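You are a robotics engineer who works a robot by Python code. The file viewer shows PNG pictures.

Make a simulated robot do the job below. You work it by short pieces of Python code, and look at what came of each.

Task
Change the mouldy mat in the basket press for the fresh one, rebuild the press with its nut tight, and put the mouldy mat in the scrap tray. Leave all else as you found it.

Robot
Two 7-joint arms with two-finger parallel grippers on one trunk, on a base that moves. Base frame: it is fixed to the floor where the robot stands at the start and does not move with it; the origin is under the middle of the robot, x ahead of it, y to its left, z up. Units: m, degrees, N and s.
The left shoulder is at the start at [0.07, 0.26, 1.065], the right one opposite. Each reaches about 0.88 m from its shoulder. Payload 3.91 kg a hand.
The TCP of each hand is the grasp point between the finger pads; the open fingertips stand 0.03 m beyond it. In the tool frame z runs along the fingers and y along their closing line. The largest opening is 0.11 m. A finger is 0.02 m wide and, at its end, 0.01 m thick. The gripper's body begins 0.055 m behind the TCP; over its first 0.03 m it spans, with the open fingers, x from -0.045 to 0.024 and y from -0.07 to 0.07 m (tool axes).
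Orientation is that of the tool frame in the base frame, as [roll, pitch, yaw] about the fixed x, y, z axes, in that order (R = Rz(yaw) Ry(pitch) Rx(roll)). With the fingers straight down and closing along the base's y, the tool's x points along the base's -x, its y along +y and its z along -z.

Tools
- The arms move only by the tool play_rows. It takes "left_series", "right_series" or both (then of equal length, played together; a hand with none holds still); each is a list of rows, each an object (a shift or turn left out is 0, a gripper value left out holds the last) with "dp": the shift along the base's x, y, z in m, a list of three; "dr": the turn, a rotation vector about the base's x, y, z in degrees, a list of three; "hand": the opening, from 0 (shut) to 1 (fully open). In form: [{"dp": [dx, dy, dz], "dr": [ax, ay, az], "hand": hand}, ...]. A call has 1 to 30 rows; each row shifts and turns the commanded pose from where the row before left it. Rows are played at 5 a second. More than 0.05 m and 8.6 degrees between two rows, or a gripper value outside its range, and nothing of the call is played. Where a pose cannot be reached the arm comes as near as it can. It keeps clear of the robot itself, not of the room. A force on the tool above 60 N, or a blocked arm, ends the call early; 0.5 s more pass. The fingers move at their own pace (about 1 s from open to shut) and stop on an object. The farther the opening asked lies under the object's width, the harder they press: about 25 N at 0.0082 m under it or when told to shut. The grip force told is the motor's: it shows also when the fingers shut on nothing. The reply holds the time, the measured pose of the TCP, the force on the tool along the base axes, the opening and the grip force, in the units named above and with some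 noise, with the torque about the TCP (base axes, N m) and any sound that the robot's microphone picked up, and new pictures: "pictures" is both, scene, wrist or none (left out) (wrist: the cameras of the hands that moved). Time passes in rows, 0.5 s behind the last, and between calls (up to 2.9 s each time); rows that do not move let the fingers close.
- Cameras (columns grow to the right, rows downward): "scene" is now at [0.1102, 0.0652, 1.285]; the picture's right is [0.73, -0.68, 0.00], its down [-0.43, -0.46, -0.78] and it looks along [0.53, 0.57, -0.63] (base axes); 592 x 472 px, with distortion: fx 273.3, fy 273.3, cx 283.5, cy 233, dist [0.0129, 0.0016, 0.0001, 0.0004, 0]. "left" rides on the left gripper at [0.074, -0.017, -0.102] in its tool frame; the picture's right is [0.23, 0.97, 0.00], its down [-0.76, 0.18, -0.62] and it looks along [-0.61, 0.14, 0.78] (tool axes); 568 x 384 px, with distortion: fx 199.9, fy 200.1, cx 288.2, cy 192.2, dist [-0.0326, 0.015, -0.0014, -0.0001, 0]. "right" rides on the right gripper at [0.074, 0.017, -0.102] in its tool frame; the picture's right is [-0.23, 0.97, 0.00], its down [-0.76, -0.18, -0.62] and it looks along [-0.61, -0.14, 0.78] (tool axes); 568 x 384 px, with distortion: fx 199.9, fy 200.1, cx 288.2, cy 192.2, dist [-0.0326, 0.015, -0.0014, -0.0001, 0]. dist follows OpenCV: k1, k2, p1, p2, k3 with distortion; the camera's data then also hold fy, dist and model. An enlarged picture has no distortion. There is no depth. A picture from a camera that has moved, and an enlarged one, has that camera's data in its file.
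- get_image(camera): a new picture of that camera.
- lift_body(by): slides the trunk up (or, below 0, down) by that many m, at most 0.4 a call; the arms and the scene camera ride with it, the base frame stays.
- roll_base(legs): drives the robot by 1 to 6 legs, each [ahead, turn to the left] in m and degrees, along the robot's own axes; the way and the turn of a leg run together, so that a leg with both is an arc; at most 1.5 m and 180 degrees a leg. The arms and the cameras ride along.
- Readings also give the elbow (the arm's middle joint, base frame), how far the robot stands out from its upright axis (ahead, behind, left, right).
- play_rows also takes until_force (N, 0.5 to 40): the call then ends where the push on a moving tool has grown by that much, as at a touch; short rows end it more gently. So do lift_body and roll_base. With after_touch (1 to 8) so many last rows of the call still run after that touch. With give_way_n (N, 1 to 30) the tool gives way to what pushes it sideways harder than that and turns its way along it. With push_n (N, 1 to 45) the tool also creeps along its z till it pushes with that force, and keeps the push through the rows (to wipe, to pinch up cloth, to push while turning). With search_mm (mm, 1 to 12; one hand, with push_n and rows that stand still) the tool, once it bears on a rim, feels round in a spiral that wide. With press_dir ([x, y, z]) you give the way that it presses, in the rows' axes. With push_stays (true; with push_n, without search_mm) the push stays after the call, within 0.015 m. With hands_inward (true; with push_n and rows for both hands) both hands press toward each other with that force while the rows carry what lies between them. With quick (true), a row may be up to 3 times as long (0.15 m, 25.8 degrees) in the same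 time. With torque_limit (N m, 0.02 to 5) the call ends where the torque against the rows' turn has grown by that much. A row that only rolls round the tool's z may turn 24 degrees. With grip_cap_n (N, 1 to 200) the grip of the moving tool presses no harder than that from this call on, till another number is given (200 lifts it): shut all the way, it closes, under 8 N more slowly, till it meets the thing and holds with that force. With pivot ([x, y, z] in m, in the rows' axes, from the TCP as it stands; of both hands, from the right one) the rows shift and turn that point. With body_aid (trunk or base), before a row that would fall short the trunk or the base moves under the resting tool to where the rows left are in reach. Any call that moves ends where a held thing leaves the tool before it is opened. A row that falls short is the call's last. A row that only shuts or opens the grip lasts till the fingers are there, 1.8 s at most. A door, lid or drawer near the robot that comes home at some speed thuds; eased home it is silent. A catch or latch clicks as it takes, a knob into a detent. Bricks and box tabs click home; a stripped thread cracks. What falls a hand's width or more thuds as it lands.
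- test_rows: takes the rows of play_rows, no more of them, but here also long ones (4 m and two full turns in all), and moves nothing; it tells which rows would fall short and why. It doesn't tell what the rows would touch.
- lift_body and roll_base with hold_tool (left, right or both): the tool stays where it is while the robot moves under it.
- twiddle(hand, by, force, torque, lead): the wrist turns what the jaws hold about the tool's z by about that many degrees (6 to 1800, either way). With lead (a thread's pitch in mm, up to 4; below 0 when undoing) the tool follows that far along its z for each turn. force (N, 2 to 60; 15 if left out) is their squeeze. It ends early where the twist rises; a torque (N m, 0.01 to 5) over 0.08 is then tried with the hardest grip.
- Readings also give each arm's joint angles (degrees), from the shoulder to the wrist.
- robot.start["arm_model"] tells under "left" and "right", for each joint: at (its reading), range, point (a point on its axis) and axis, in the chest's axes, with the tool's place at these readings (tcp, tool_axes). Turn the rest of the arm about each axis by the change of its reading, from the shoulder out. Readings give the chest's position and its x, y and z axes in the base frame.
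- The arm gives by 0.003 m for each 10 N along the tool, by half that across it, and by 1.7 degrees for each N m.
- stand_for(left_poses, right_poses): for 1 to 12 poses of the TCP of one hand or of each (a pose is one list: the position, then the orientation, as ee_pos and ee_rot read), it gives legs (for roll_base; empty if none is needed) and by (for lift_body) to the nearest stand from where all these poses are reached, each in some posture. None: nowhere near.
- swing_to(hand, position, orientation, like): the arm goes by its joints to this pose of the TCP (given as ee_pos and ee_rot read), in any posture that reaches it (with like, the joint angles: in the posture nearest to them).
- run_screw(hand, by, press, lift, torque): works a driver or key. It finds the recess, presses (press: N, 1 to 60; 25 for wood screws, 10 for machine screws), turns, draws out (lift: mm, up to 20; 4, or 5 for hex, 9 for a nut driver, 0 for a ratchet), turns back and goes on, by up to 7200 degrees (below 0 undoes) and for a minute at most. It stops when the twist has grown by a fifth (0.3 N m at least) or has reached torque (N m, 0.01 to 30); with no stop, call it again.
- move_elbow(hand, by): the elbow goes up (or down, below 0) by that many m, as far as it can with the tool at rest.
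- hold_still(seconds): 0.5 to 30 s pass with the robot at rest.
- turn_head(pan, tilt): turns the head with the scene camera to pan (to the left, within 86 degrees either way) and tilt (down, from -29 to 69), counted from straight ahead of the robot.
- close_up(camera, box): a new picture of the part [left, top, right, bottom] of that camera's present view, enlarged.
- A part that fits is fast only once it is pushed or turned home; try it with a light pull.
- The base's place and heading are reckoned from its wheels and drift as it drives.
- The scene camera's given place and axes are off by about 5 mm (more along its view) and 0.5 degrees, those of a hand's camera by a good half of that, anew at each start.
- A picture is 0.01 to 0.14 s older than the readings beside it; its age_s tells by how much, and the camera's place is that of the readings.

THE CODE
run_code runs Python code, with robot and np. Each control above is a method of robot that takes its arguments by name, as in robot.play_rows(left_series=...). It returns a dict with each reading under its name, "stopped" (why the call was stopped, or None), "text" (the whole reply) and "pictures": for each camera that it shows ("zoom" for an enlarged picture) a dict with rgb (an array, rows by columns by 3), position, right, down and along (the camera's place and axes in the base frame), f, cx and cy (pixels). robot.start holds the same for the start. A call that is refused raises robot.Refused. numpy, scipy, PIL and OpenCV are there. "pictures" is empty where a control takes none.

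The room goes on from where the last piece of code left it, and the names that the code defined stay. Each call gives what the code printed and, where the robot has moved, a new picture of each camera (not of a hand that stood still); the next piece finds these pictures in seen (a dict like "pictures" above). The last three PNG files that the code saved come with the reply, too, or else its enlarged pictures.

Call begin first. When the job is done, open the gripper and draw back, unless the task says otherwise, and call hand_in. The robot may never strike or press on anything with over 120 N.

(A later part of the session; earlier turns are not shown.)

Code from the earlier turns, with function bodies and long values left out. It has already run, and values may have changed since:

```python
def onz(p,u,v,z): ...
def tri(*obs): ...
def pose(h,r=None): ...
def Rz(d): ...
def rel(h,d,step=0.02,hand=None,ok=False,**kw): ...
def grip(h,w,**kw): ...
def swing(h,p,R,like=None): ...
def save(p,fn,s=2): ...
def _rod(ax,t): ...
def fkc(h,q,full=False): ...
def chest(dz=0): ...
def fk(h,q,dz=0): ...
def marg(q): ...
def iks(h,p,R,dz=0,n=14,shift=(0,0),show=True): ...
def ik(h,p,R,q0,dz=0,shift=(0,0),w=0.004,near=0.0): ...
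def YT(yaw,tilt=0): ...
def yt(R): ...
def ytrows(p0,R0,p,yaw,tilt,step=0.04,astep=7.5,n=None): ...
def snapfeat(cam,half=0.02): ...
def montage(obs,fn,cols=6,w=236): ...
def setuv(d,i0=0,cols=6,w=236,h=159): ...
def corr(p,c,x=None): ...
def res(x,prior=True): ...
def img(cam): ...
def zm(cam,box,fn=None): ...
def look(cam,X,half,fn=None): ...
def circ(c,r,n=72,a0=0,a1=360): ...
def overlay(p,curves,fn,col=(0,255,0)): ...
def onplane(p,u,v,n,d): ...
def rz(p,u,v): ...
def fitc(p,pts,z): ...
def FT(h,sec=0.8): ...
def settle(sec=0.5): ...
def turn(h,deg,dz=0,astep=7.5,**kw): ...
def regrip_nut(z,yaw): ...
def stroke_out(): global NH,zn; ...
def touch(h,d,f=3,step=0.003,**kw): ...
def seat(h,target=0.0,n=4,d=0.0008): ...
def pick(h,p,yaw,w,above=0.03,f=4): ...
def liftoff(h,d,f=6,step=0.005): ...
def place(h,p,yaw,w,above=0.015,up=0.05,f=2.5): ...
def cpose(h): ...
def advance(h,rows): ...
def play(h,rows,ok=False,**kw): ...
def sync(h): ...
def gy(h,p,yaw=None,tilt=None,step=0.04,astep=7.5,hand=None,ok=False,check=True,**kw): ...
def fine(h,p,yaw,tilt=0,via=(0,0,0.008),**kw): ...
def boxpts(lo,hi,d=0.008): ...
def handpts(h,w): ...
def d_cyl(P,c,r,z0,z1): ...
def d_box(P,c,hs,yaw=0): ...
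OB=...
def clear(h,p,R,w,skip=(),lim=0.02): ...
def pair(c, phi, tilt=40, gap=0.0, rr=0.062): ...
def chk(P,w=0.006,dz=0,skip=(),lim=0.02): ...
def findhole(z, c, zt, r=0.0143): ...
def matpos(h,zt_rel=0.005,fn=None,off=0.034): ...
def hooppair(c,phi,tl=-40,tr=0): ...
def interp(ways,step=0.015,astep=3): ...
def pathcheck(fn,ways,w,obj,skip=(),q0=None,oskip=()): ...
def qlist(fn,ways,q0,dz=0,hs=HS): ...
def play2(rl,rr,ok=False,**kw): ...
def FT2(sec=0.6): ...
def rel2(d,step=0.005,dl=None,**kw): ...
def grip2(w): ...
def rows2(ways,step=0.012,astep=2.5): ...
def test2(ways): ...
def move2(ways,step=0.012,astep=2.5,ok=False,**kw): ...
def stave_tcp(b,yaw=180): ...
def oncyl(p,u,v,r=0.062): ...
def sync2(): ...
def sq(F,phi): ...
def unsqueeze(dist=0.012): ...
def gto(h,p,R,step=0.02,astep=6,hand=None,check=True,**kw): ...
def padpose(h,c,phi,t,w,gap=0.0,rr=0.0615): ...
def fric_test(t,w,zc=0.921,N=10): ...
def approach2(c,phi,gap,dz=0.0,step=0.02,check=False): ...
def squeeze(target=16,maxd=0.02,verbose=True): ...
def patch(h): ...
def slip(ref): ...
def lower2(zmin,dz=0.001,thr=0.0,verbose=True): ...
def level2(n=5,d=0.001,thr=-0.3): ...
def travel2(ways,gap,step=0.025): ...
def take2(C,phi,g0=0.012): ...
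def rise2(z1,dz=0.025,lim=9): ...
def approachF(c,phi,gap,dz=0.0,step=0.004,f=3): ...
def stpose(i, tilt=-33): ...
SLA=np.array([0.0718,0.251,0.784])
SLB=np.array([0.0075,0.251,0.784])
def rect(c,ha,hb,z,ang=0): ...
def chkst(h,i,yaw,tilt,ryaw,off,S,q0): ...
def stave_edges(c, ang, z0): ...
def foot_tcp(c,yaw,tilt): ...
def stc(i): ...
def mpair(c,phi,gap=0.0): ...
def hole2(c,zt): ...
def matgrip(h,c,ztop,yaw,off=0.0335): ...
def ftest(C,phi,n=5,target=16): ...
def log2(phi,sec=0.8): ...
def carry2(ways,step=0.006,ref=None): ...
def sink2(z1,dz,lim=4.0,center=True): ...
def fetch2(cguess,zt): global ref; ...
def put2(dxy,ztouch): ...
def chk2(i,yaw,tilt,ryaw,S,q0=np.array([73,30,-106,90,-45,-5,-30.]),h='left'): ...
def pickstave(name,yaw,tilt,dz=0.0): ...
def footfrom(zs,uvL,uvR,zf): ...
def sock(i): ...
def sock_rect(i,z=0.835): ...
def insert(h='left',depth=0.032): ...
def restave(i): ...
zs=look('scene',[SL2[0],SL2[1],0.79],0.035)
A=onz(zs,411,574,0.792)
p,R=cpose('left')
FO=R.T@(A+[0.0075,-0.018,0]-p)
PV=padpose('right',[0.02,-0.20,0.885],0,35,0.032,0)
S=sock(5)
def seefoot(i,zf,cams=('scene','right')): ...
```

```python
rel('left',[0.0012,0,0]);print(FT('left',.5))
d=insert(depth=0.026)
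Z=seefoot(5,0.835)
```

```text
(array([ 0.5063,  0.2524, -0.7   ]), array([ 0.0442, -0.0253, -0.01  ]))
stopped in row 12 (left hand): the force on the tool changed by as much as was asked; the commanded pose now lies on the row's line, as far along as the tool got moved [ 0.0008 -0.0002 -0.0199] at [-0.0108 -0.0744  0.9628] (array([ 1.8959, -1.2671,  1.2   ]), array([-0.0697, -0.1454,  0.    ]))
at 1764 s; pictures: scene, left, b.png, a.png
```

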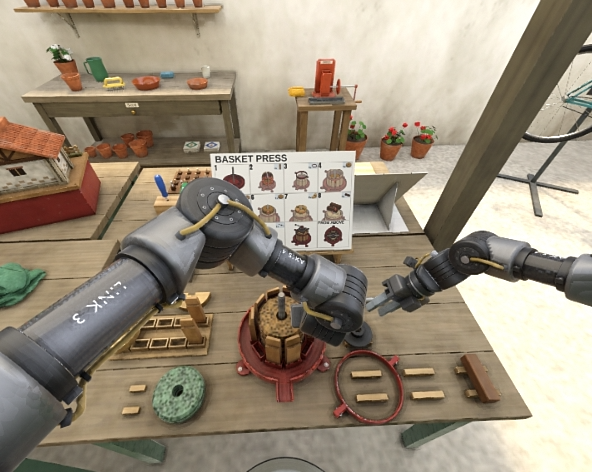

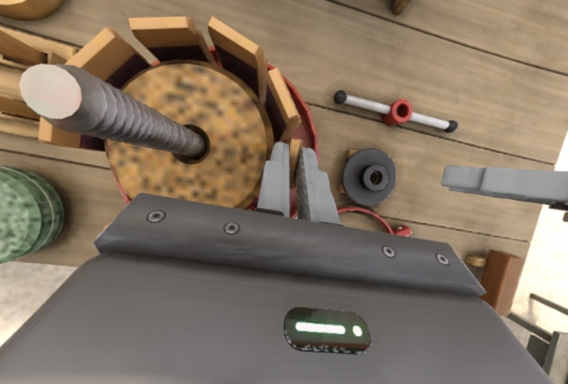

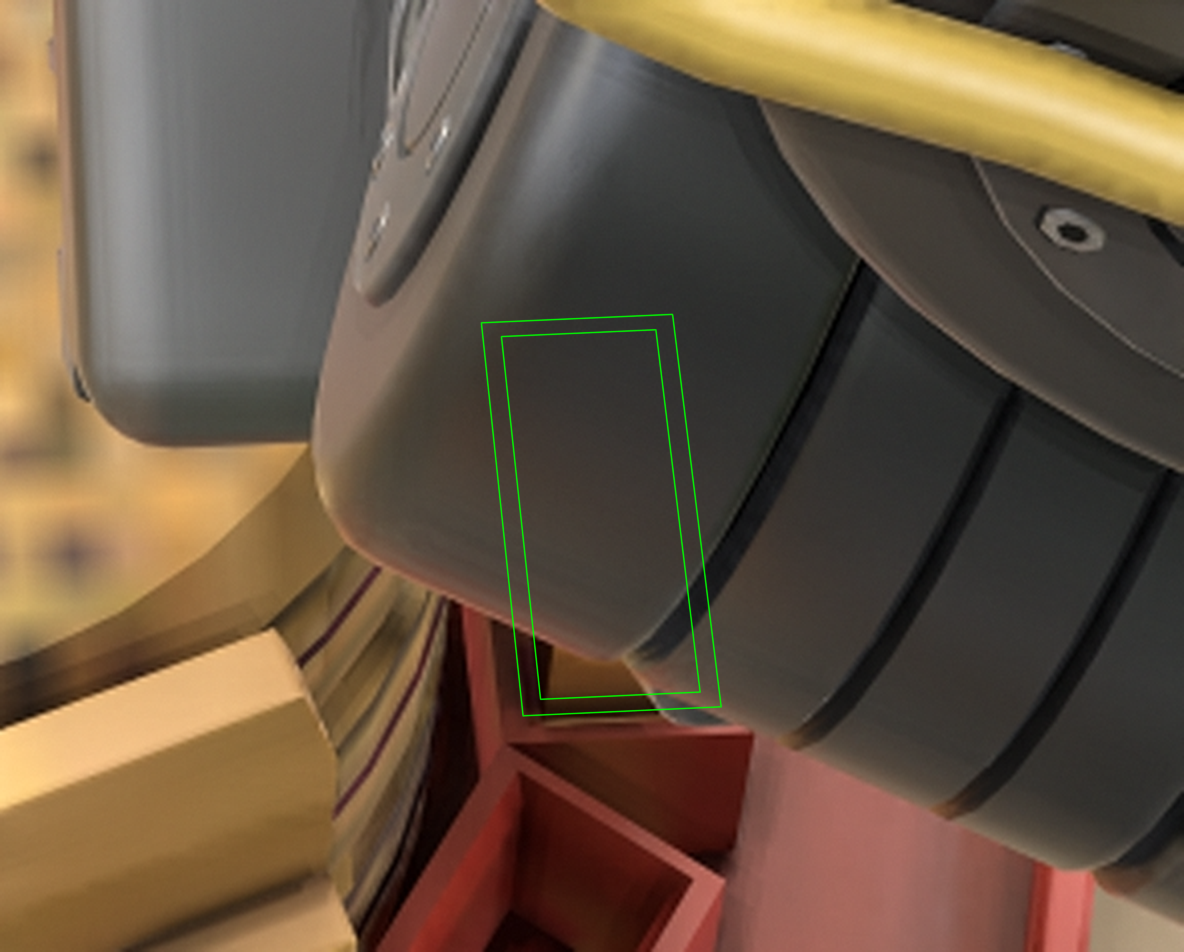

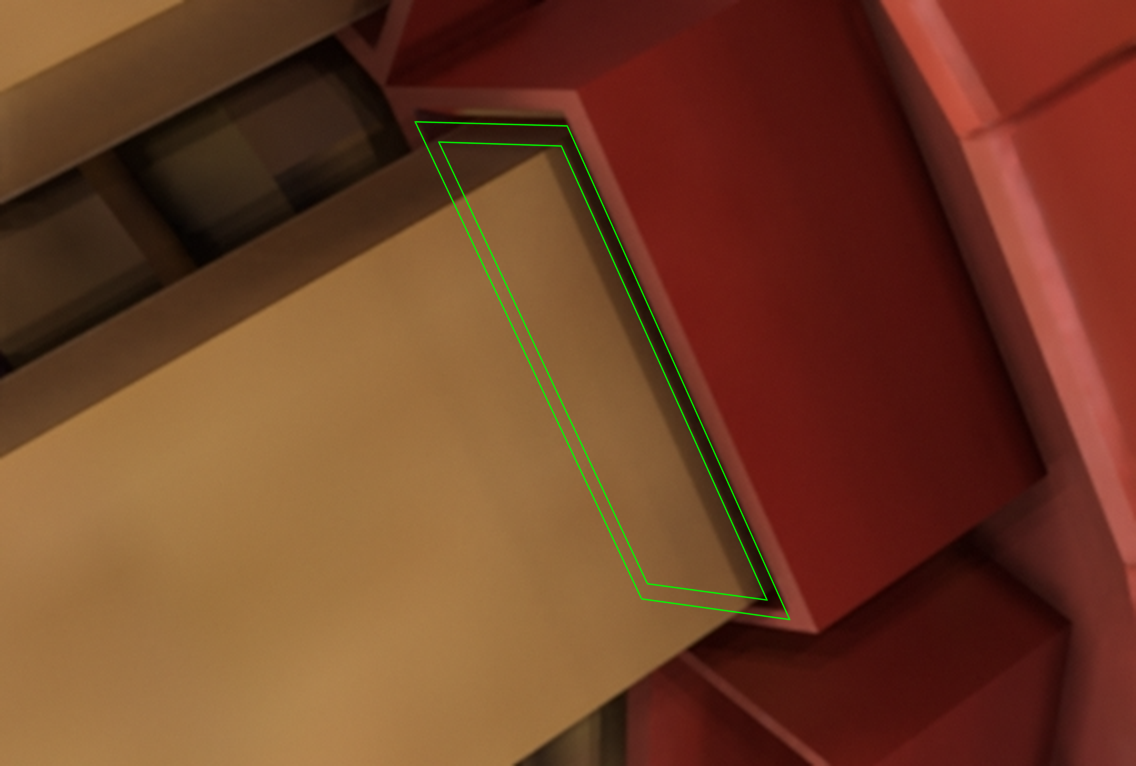

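```python
grip('left',0.02);rel('left',[0,0,0.04],step=0.01);restave(5)
gy('left',[-0.02,-0.06,1.09],180,-33,step=0.03)
gy('left',[0.0,0.12,1.09],150,-33,step=0.03)
gy('left',[0.01,0.25,1.05],100,-33,step=0.03)
zs=look('scene',[0,-0.04,0.89],0.10);overlay(zs,stave_edges(sock(5),270,0.81),'a.png')
z0=pickstave('st4',90,-33,dz=0.003)
zs=look('scene',[SLB[0],SLB[1],0.79],0.035);overlay(zs,[rect(SLB,0.0075,0.018,0.792),rect(SLB,0.01,0.0205,0.784)],'b.png')
```

```text
[0.1 0.8 1.5] [ 0.02  0.   -0.01]
left p [0.0095 0.2667 0.9221] z [ 0.002 -0.543 -0.84 ] y [-1.    -0.001 -0.001] F [0.1 0.8 1.5] T [ 0.02  0.   -0.01] open 0.0077 grip 25.0 q [81.2, 49.1, -123.5, 95.1, -26.0, 13.5, -131.8]
lifted [ 0.1 -0.4  0. ] [ 0.02 -0.01  0.02] 0.0077
at 1783 s; pictures: scene, left, a.png, b.png
```

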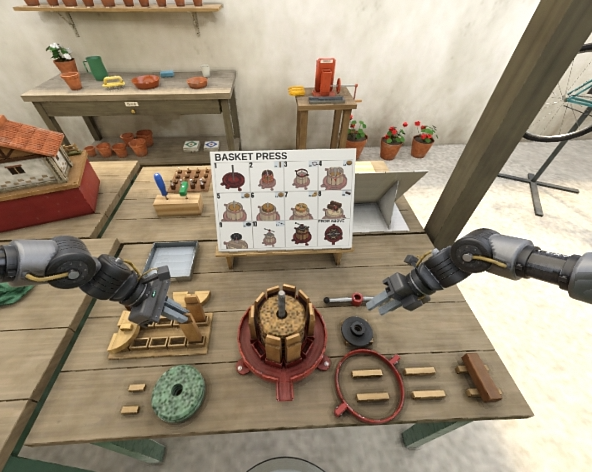

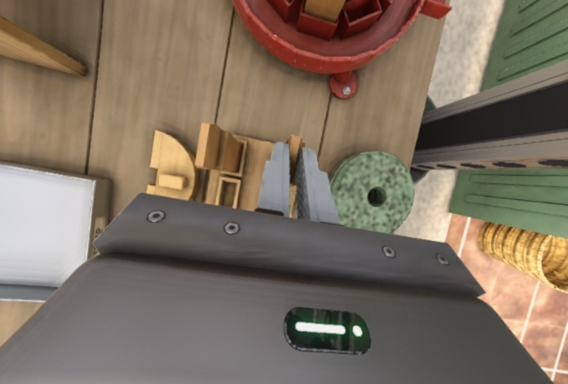

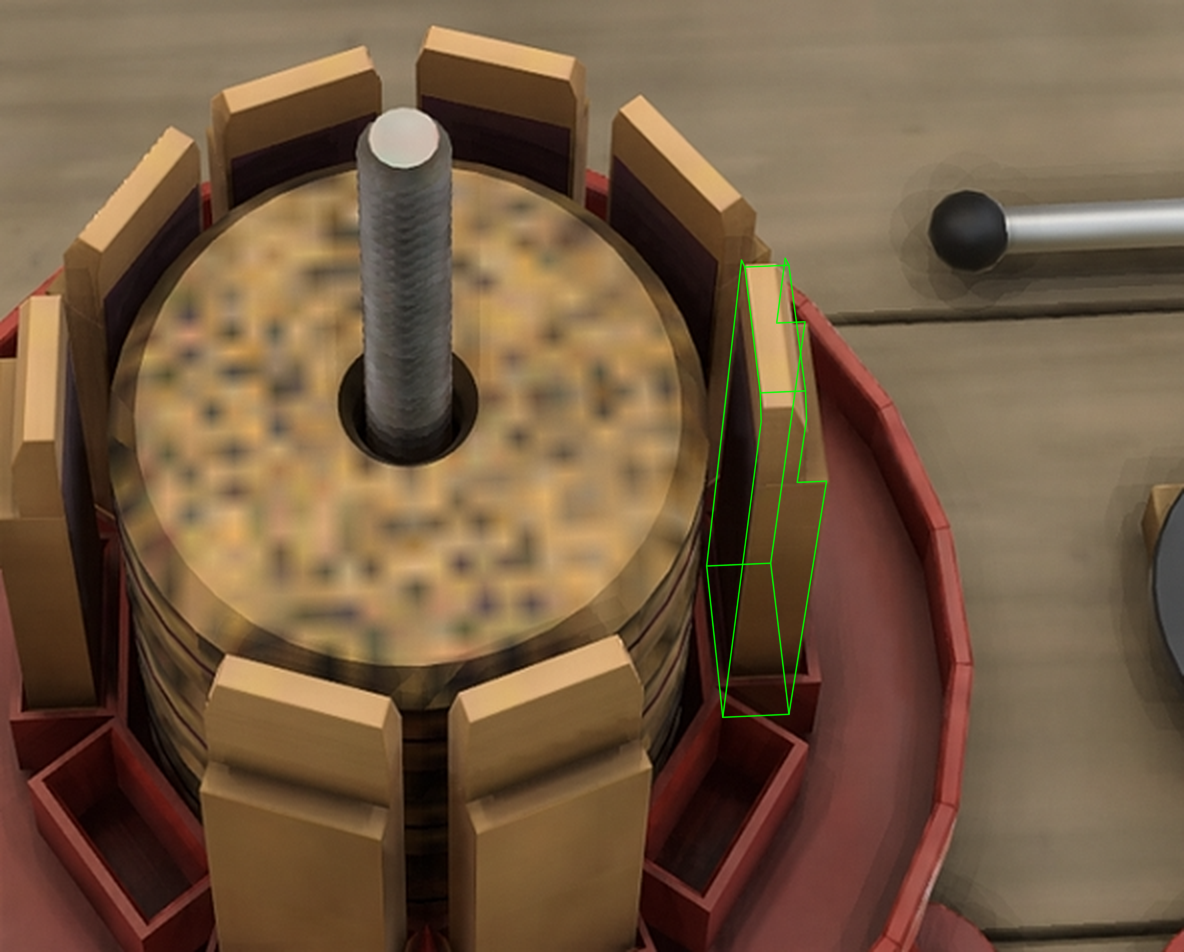

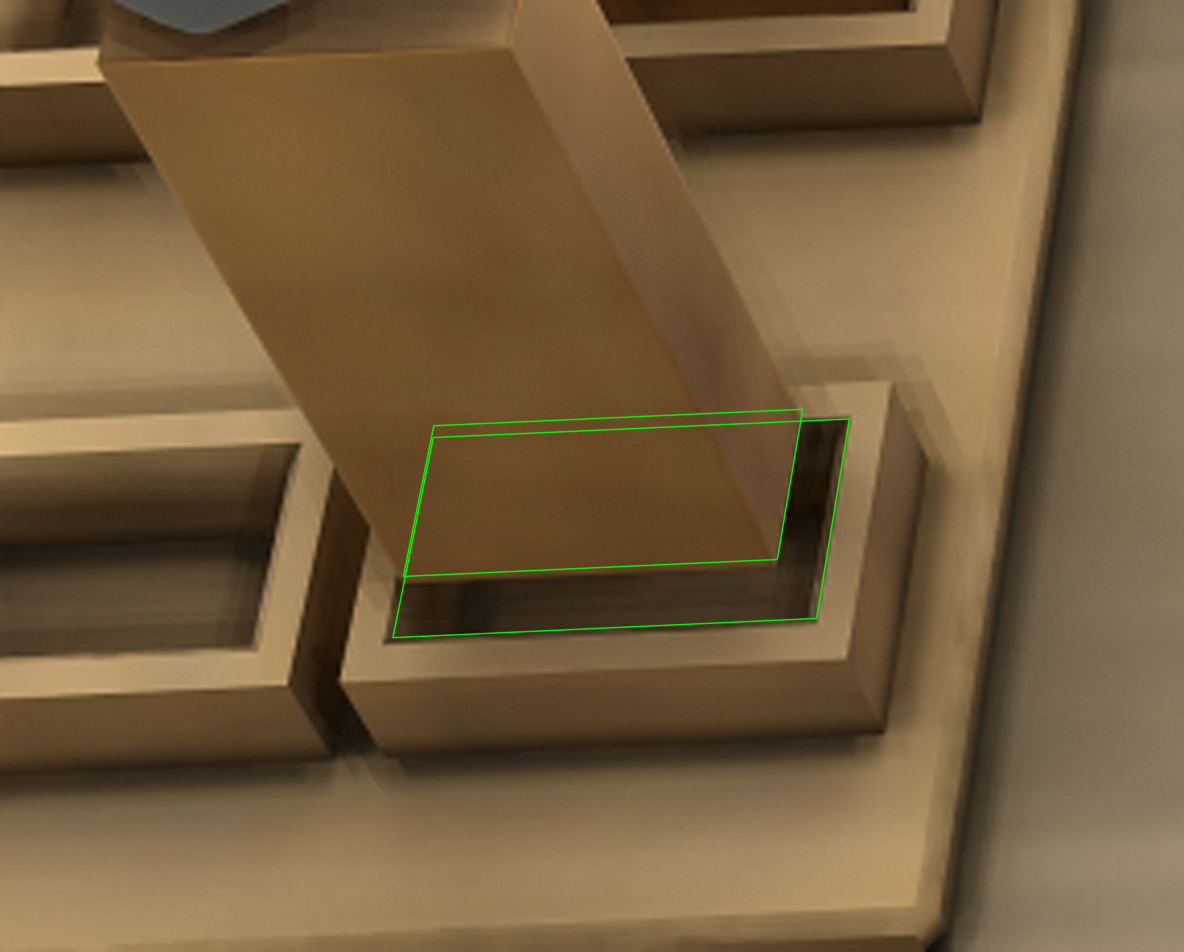

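```python
FO=footfrom(zs,(404,581),(774,564),0.792);print(FO,YT(90,-33)@FO)
del OB['rs4']
PV=padpose('right',[-0.13,-0.20,0.885],0,35,0.032,0);print(PV[0],clear('right',*PV,0.032))
gto('right',*PV,step=0.02)
rel('left',[0,0,0.06],step=0.02)
gy('left',foot_tcp([0.0,0.20,0.90],115,-33),115,-33,step=0.02)
gy('left',foot_tcp([-0.03,0.14,0.975],138,-33),138,-33,step=0.02)
gy('left',foot_tcp([-0.055,0.0,0.975],144,-33),144,-33,step=0.02)
S=sock(4);So=S*(0.089/0.0769)
gy('left',foot_tcp([So[0],So[1],0.975],144,-33),144,-33,step=0.02);settle();sync('left')
gy('left',foot_tcp([So[0],So[1],0.87],144,-33),144,-33,step=0.015)
fine('left',foot_tcp([S[0],S[1],0.841],144,-33),144,-33);settle()
Z=seefoot(4,0.841)
```

```text
corners [-0.0005  0.2688  0.792 ] [-0.0005  0.2332  0.792 ] 0.0356
[-0.0695  0.0031  0.1344] [-0.0031 -0.0149 -0.1506]
[-0.13   -0.2656  0.9188] []
at 1800 s; pictures: scene, right, left, b.png, a.png
```

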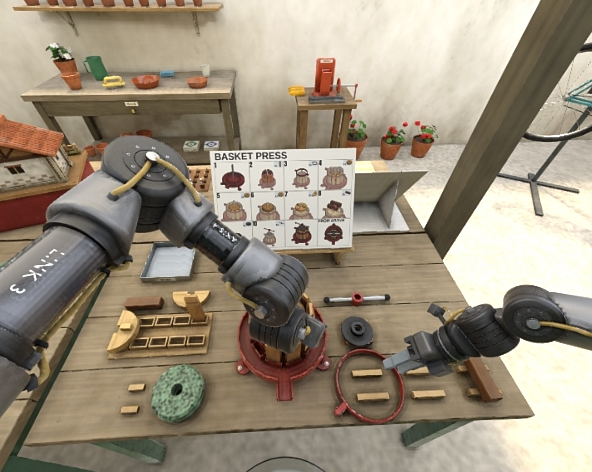

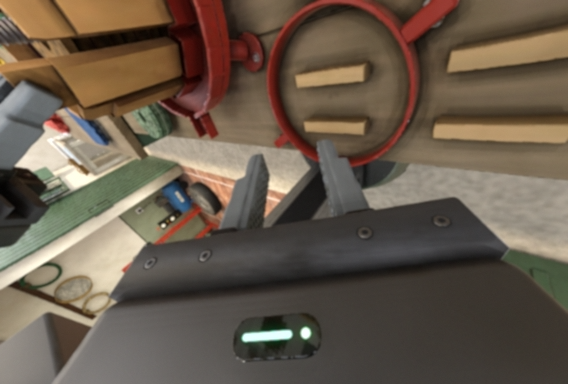

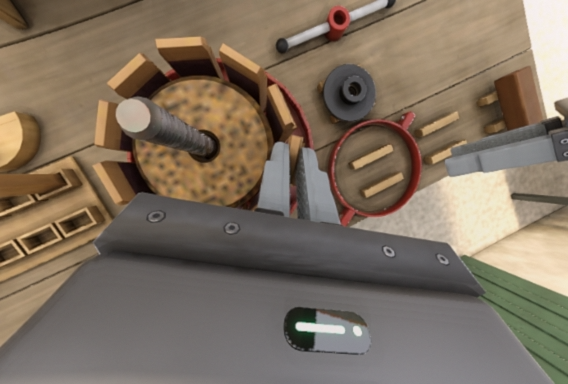

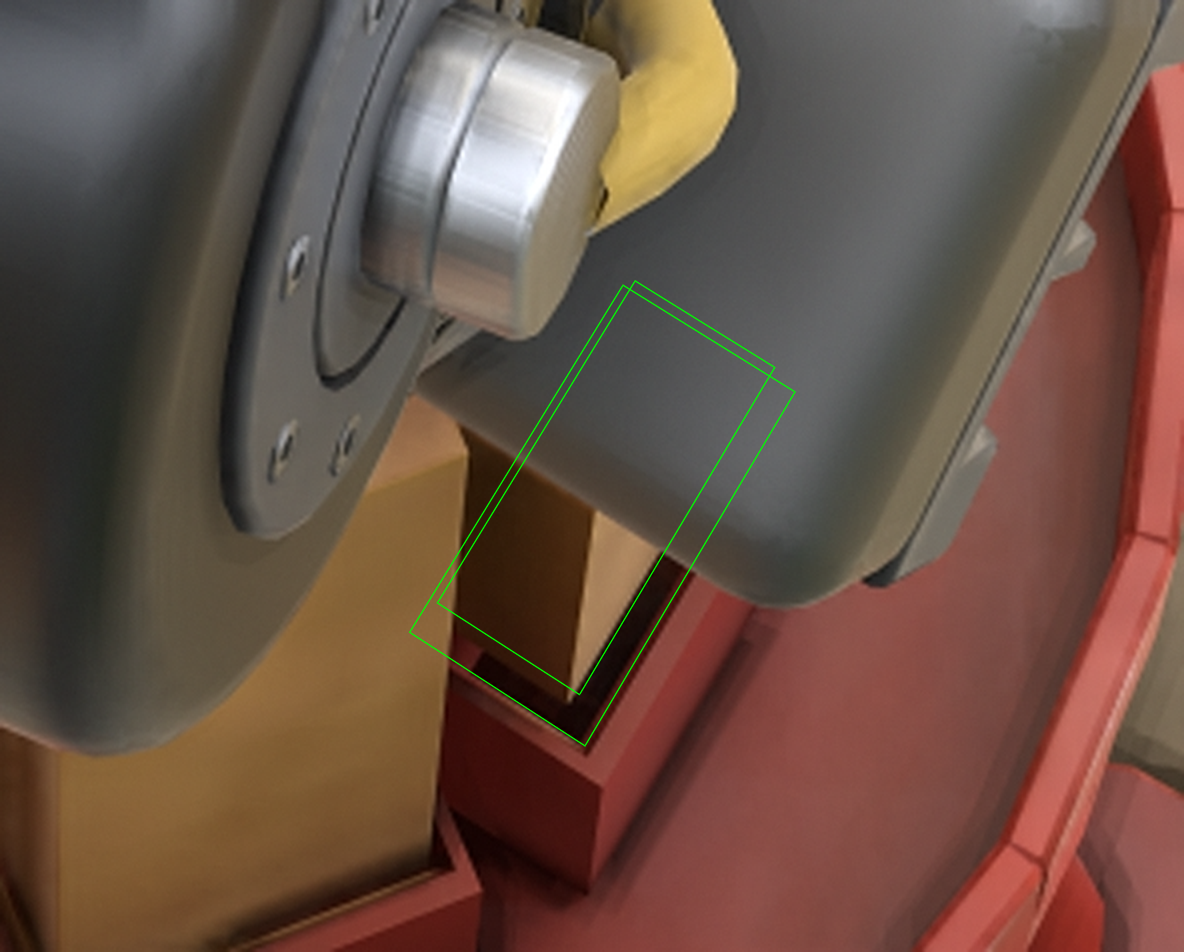

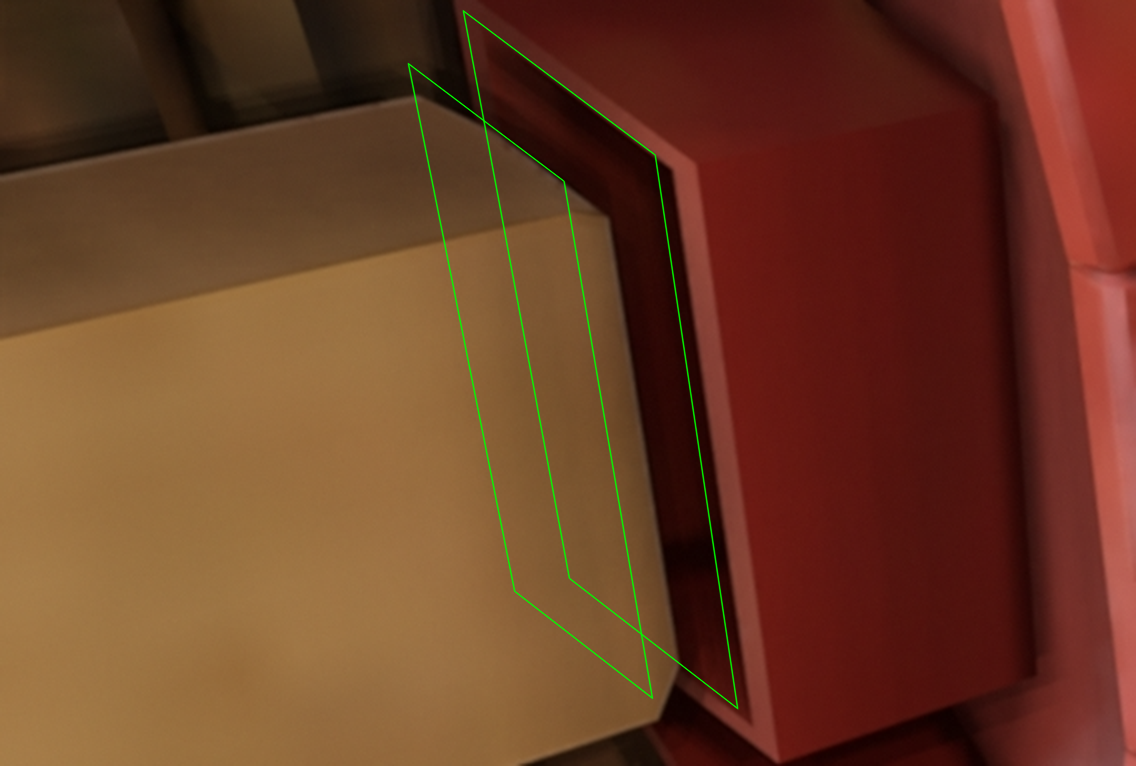

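```python
def insert2(ztarget,h='left'):
    for k in range(5):
        z=cpose(h)[0][2];r=touch(h,[0,0,ztarget-0.005-z],f=2.8,step=0.002)
        P=np.mean([pose(h,settle())[0] for k in range(2)],0);F,T=FT(h,.8);print(bool(r['stopped']),P.round(4),F.round(1),T.round(2))
        if P[2]<ztarget+0.002: return True
        f=np.array([-T[1],T[0]])/0.14   # side force on the foot
        if np.linalg.norm(f)<0.6: return False
        rel(h,[*(f/np.linalg.norm(f)*0.001),0.0005])
    return False
rel('left',sock(4)/0.0769*0.0005)
print(insert2(0.9635))
Z=seefoot(4,0.835)
```

```text
True [-0.0561 -0.0526  0.9624] [ 0.3 -0.1  1.1] [-0.02 -0.    0.03]
True
at 1806 s; pictures: scene, left, b.png, a.png
```

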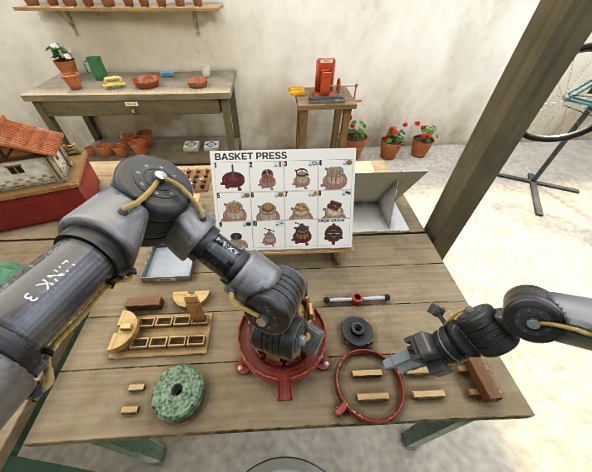

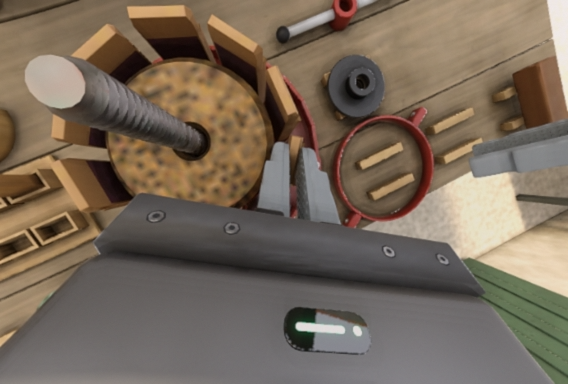

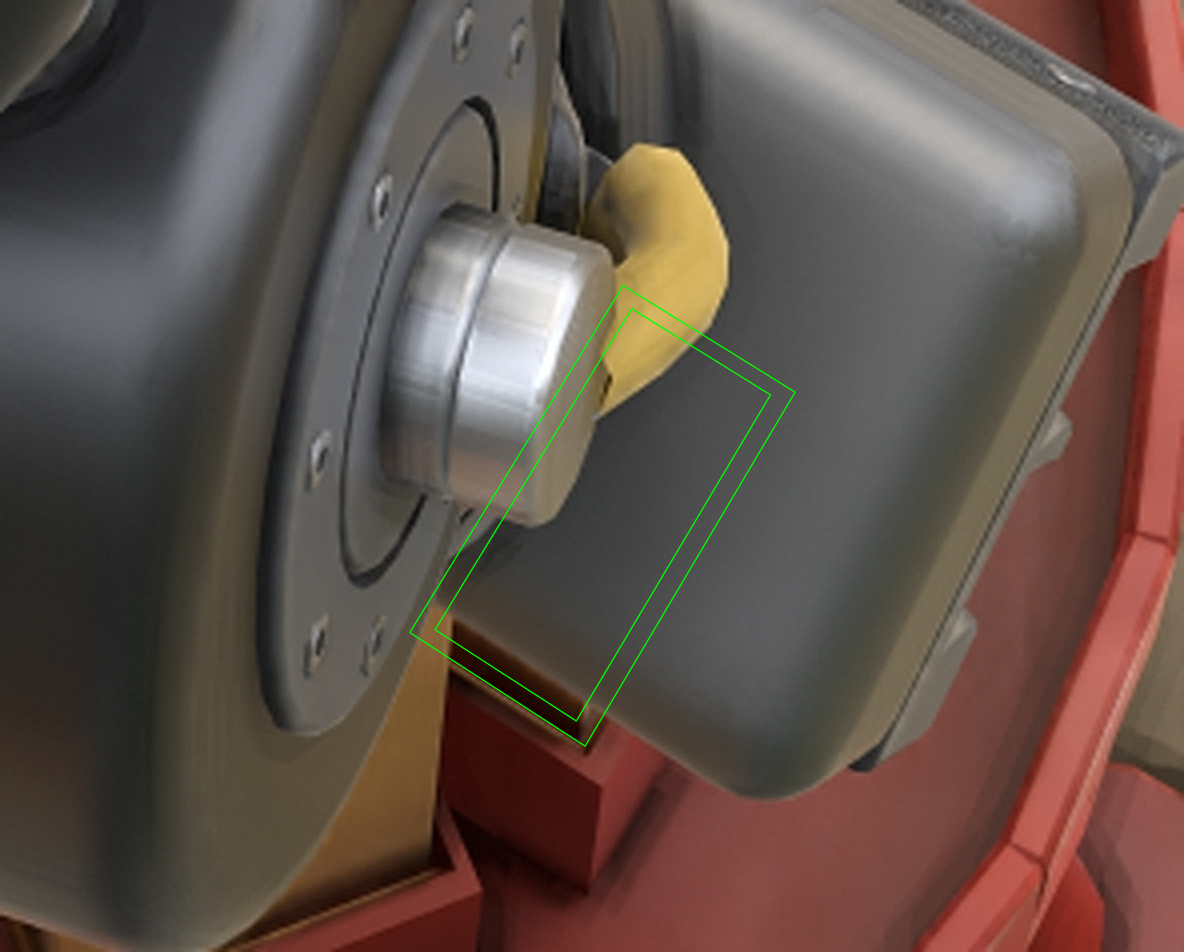

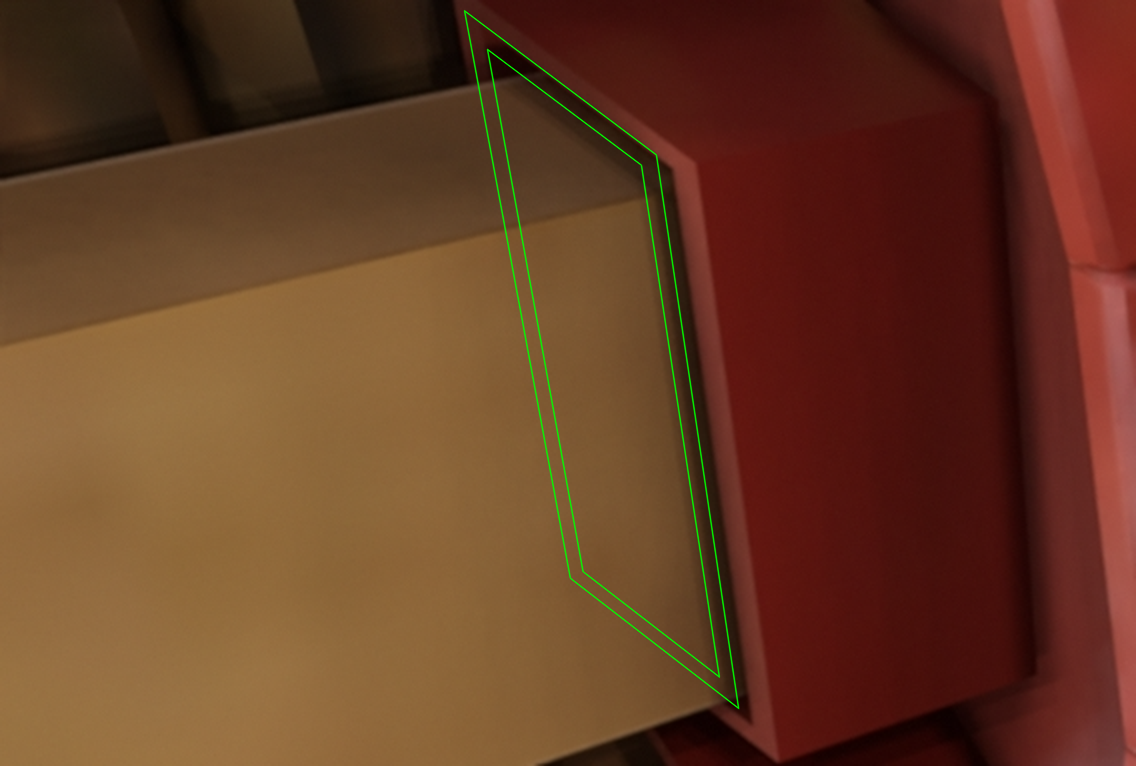

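```python
grip('left',0.019);rel('left',[0,0,0.04],step=0.01);restave(4)
gy('left',[-0.054,-0.05,1.08],144,-33,step=0.03)
gy('left',[-0.04,0.08,1.09],175,-15,step=0.03)
gy('left',[0.02,0.22,1.07],235,15,step=0.03)
z0=pickstave('st1',270,33,dz=0.0045)
zs=look('scene',[SLA[0],SLA[1],0.79],0.035);overlay(zs,[rect(SLA,0.0075,0.018,0.792),rect(SLA,0.01,0.0205,0.784)],'b.png')
```

```text
[-0.7 -0.1  1.7] [0.02 0.07 0.01]
left p [0.0751 0.267  0.9214] z [-0.003 -0.543 -0.84 ] y [ 1.    -0.002 -0.003] F [-0.7 -0.1  1.7] T [0.02 0.07 0.01] open 0.0078 grip 25.3 q [76.4, 43.5, -111.5, 78.6, -36.7, 21.6, 41.8]
lifted [-0.4  0.3 -0.6] [ 0.02 -0.02  0.01] 0.0078
at 1825 s; pictures: scene, left, b.png
```

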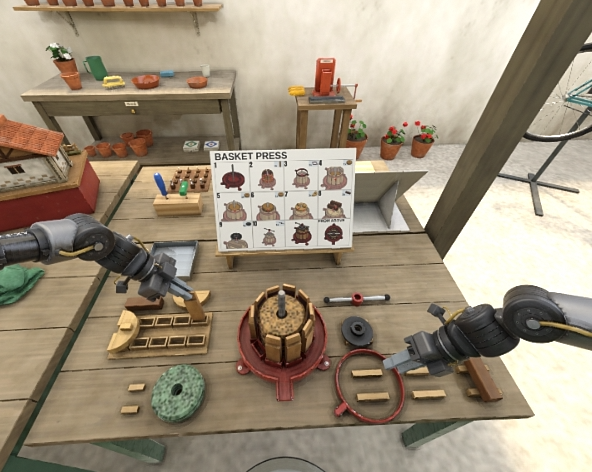

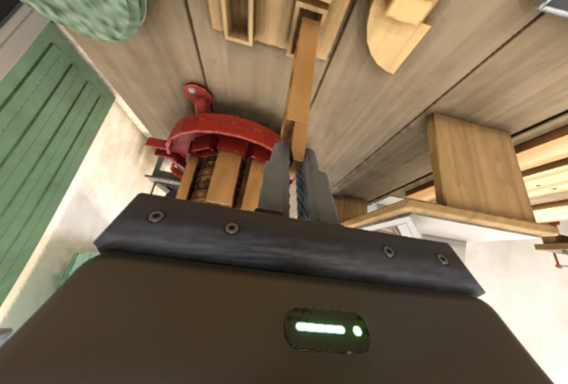

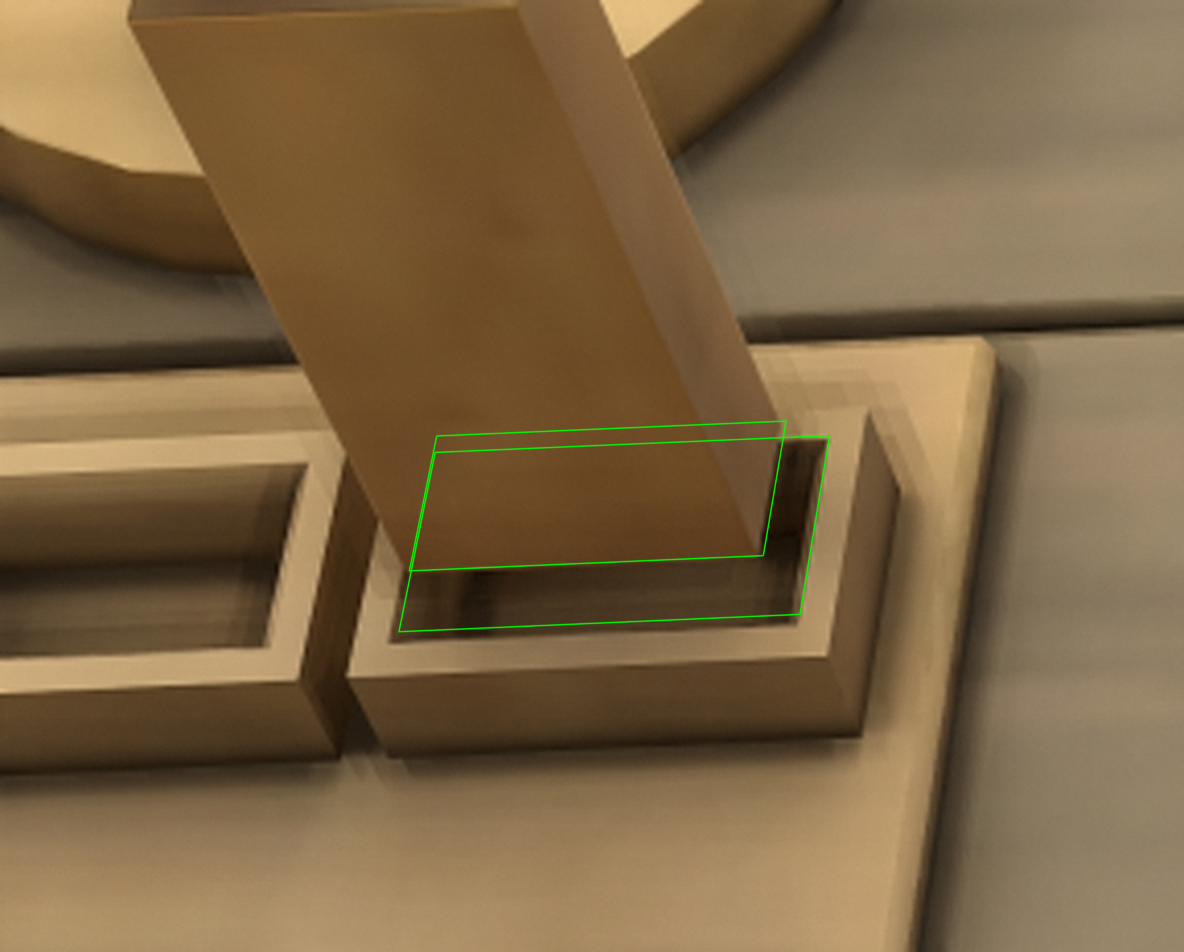

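```python
FO=footfrom(zs,(408,572),(760,555),0.792);print(FO,YT(270,33)@FO)
del OB['rs1']
S=sock(1);So=S*(0.10/0.0769)
print(clear('left',foot_tcp([S[0],S[1],0.812],216,33),YT(216,33),0.02,skip=('hoop',)))
rel('left',[0,0,0.07],step=0.02)
gy('left',foot_tcp([0.0,0.19,0.88],245,33),245,33,step=0.02)
gy('left',foot_tcp([-0.075,0.12,0.88],216,33),216,33,step=0.02)
gy('left',foot_tcp([So[0],So[1],0.87],216,33),216,33,step=0.015);settle();sync('left')
fine('left',foot_tcp([S[0],S[1],0.842],216,33),216,33);settle()
Z=seefoot(1,0.842,('scene','left'))
```

```text
corners [0.0641 0.2691 0.792 ] [0.0643 0.2333 0.792 ] 0.0358
[ 0.0688 -0.0034  0.1347] [-0.0034 -0.0157 -0.1504]
[(0.002, 'fing', 'mats'), (0.006, 'fing', 'st0'), (0.014, 'body', 'spindle'), (0.016, 'fing', 'st2')]
at 1835 s; pictures: scene, left, b.png, a.png
```

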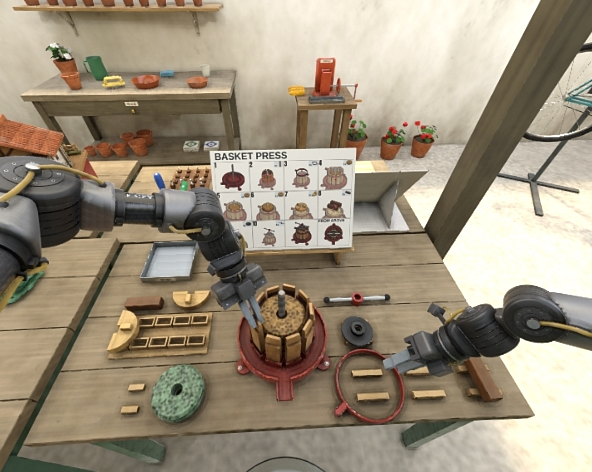

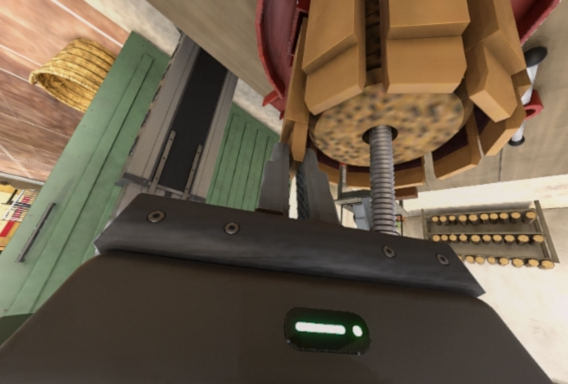

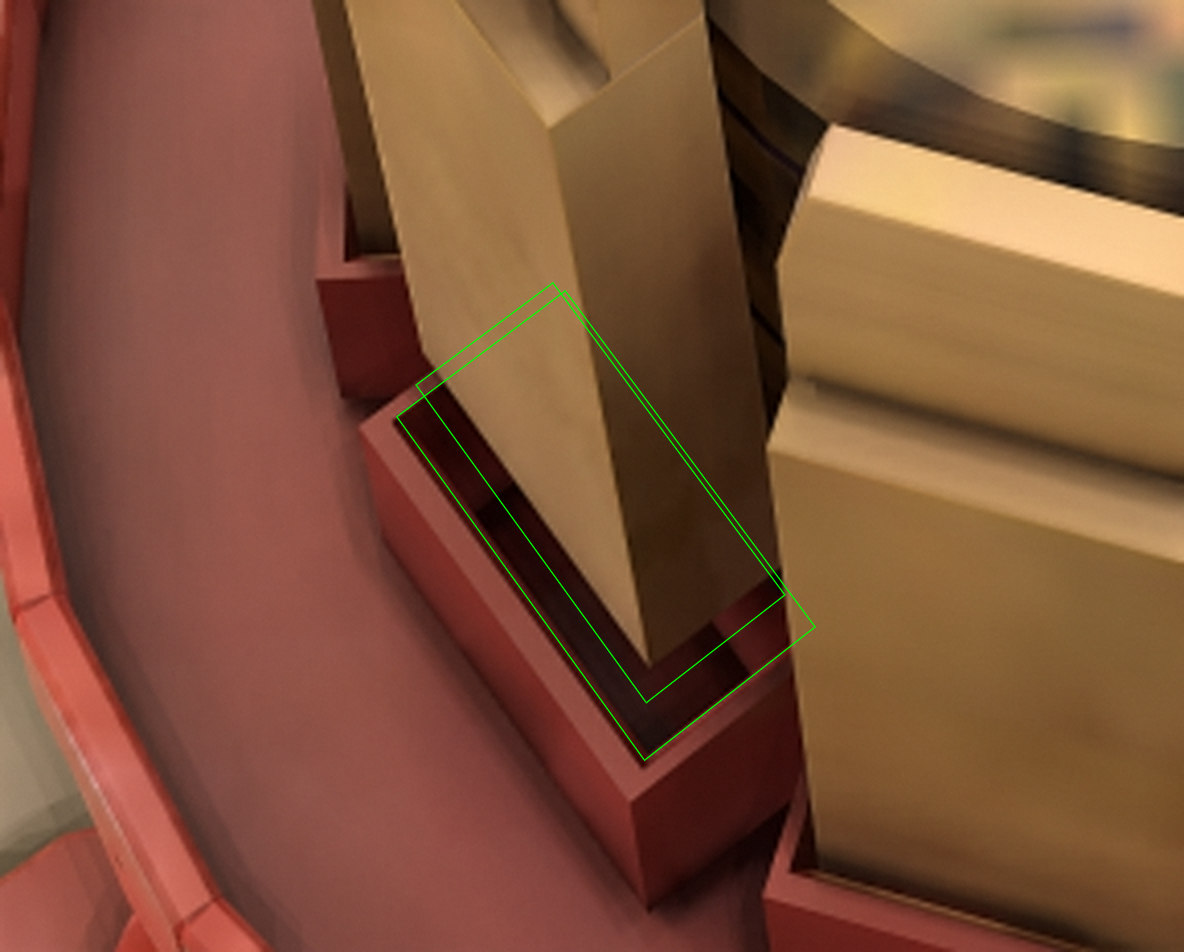

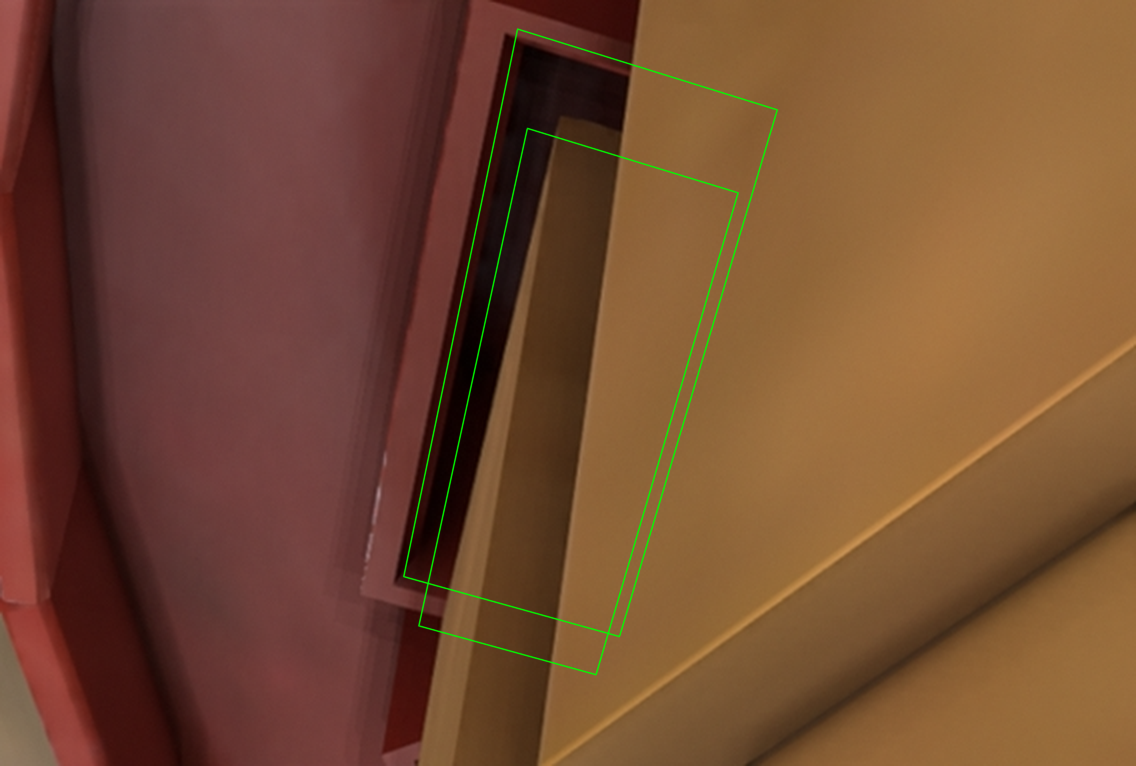

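```python
X,e=tri((Z['left'],561,117),(Z['scene'],424,355));Xl=Rz(-126)@X
K,e2=tri((Z['left'],505,34),(Z['scene'],393,421));Kl=Rz(-126)@K
print(Xl.round(4),e,Kl.round(4),e2)
d=np.array([(Kl[0]-0.0018)-Xl[0],(Kl[1]+0.0016)-Xl[1],0]);print(d)
rel('left',Rz(126)@d+[0,0,-0.002],step=0.002);settle()
Z=seefoot(1,0.840,('scene','left'))
```

```text
[ 0.0824 -0.0192  0.8426] [0.0, 0.0] [ 0.0868 -0.0189  0.8354] [0.0001, 0.0001]
[0.0027 0.0019 0.    ]
at 1837 s; pictures: scene, left, b.png, a.png
```

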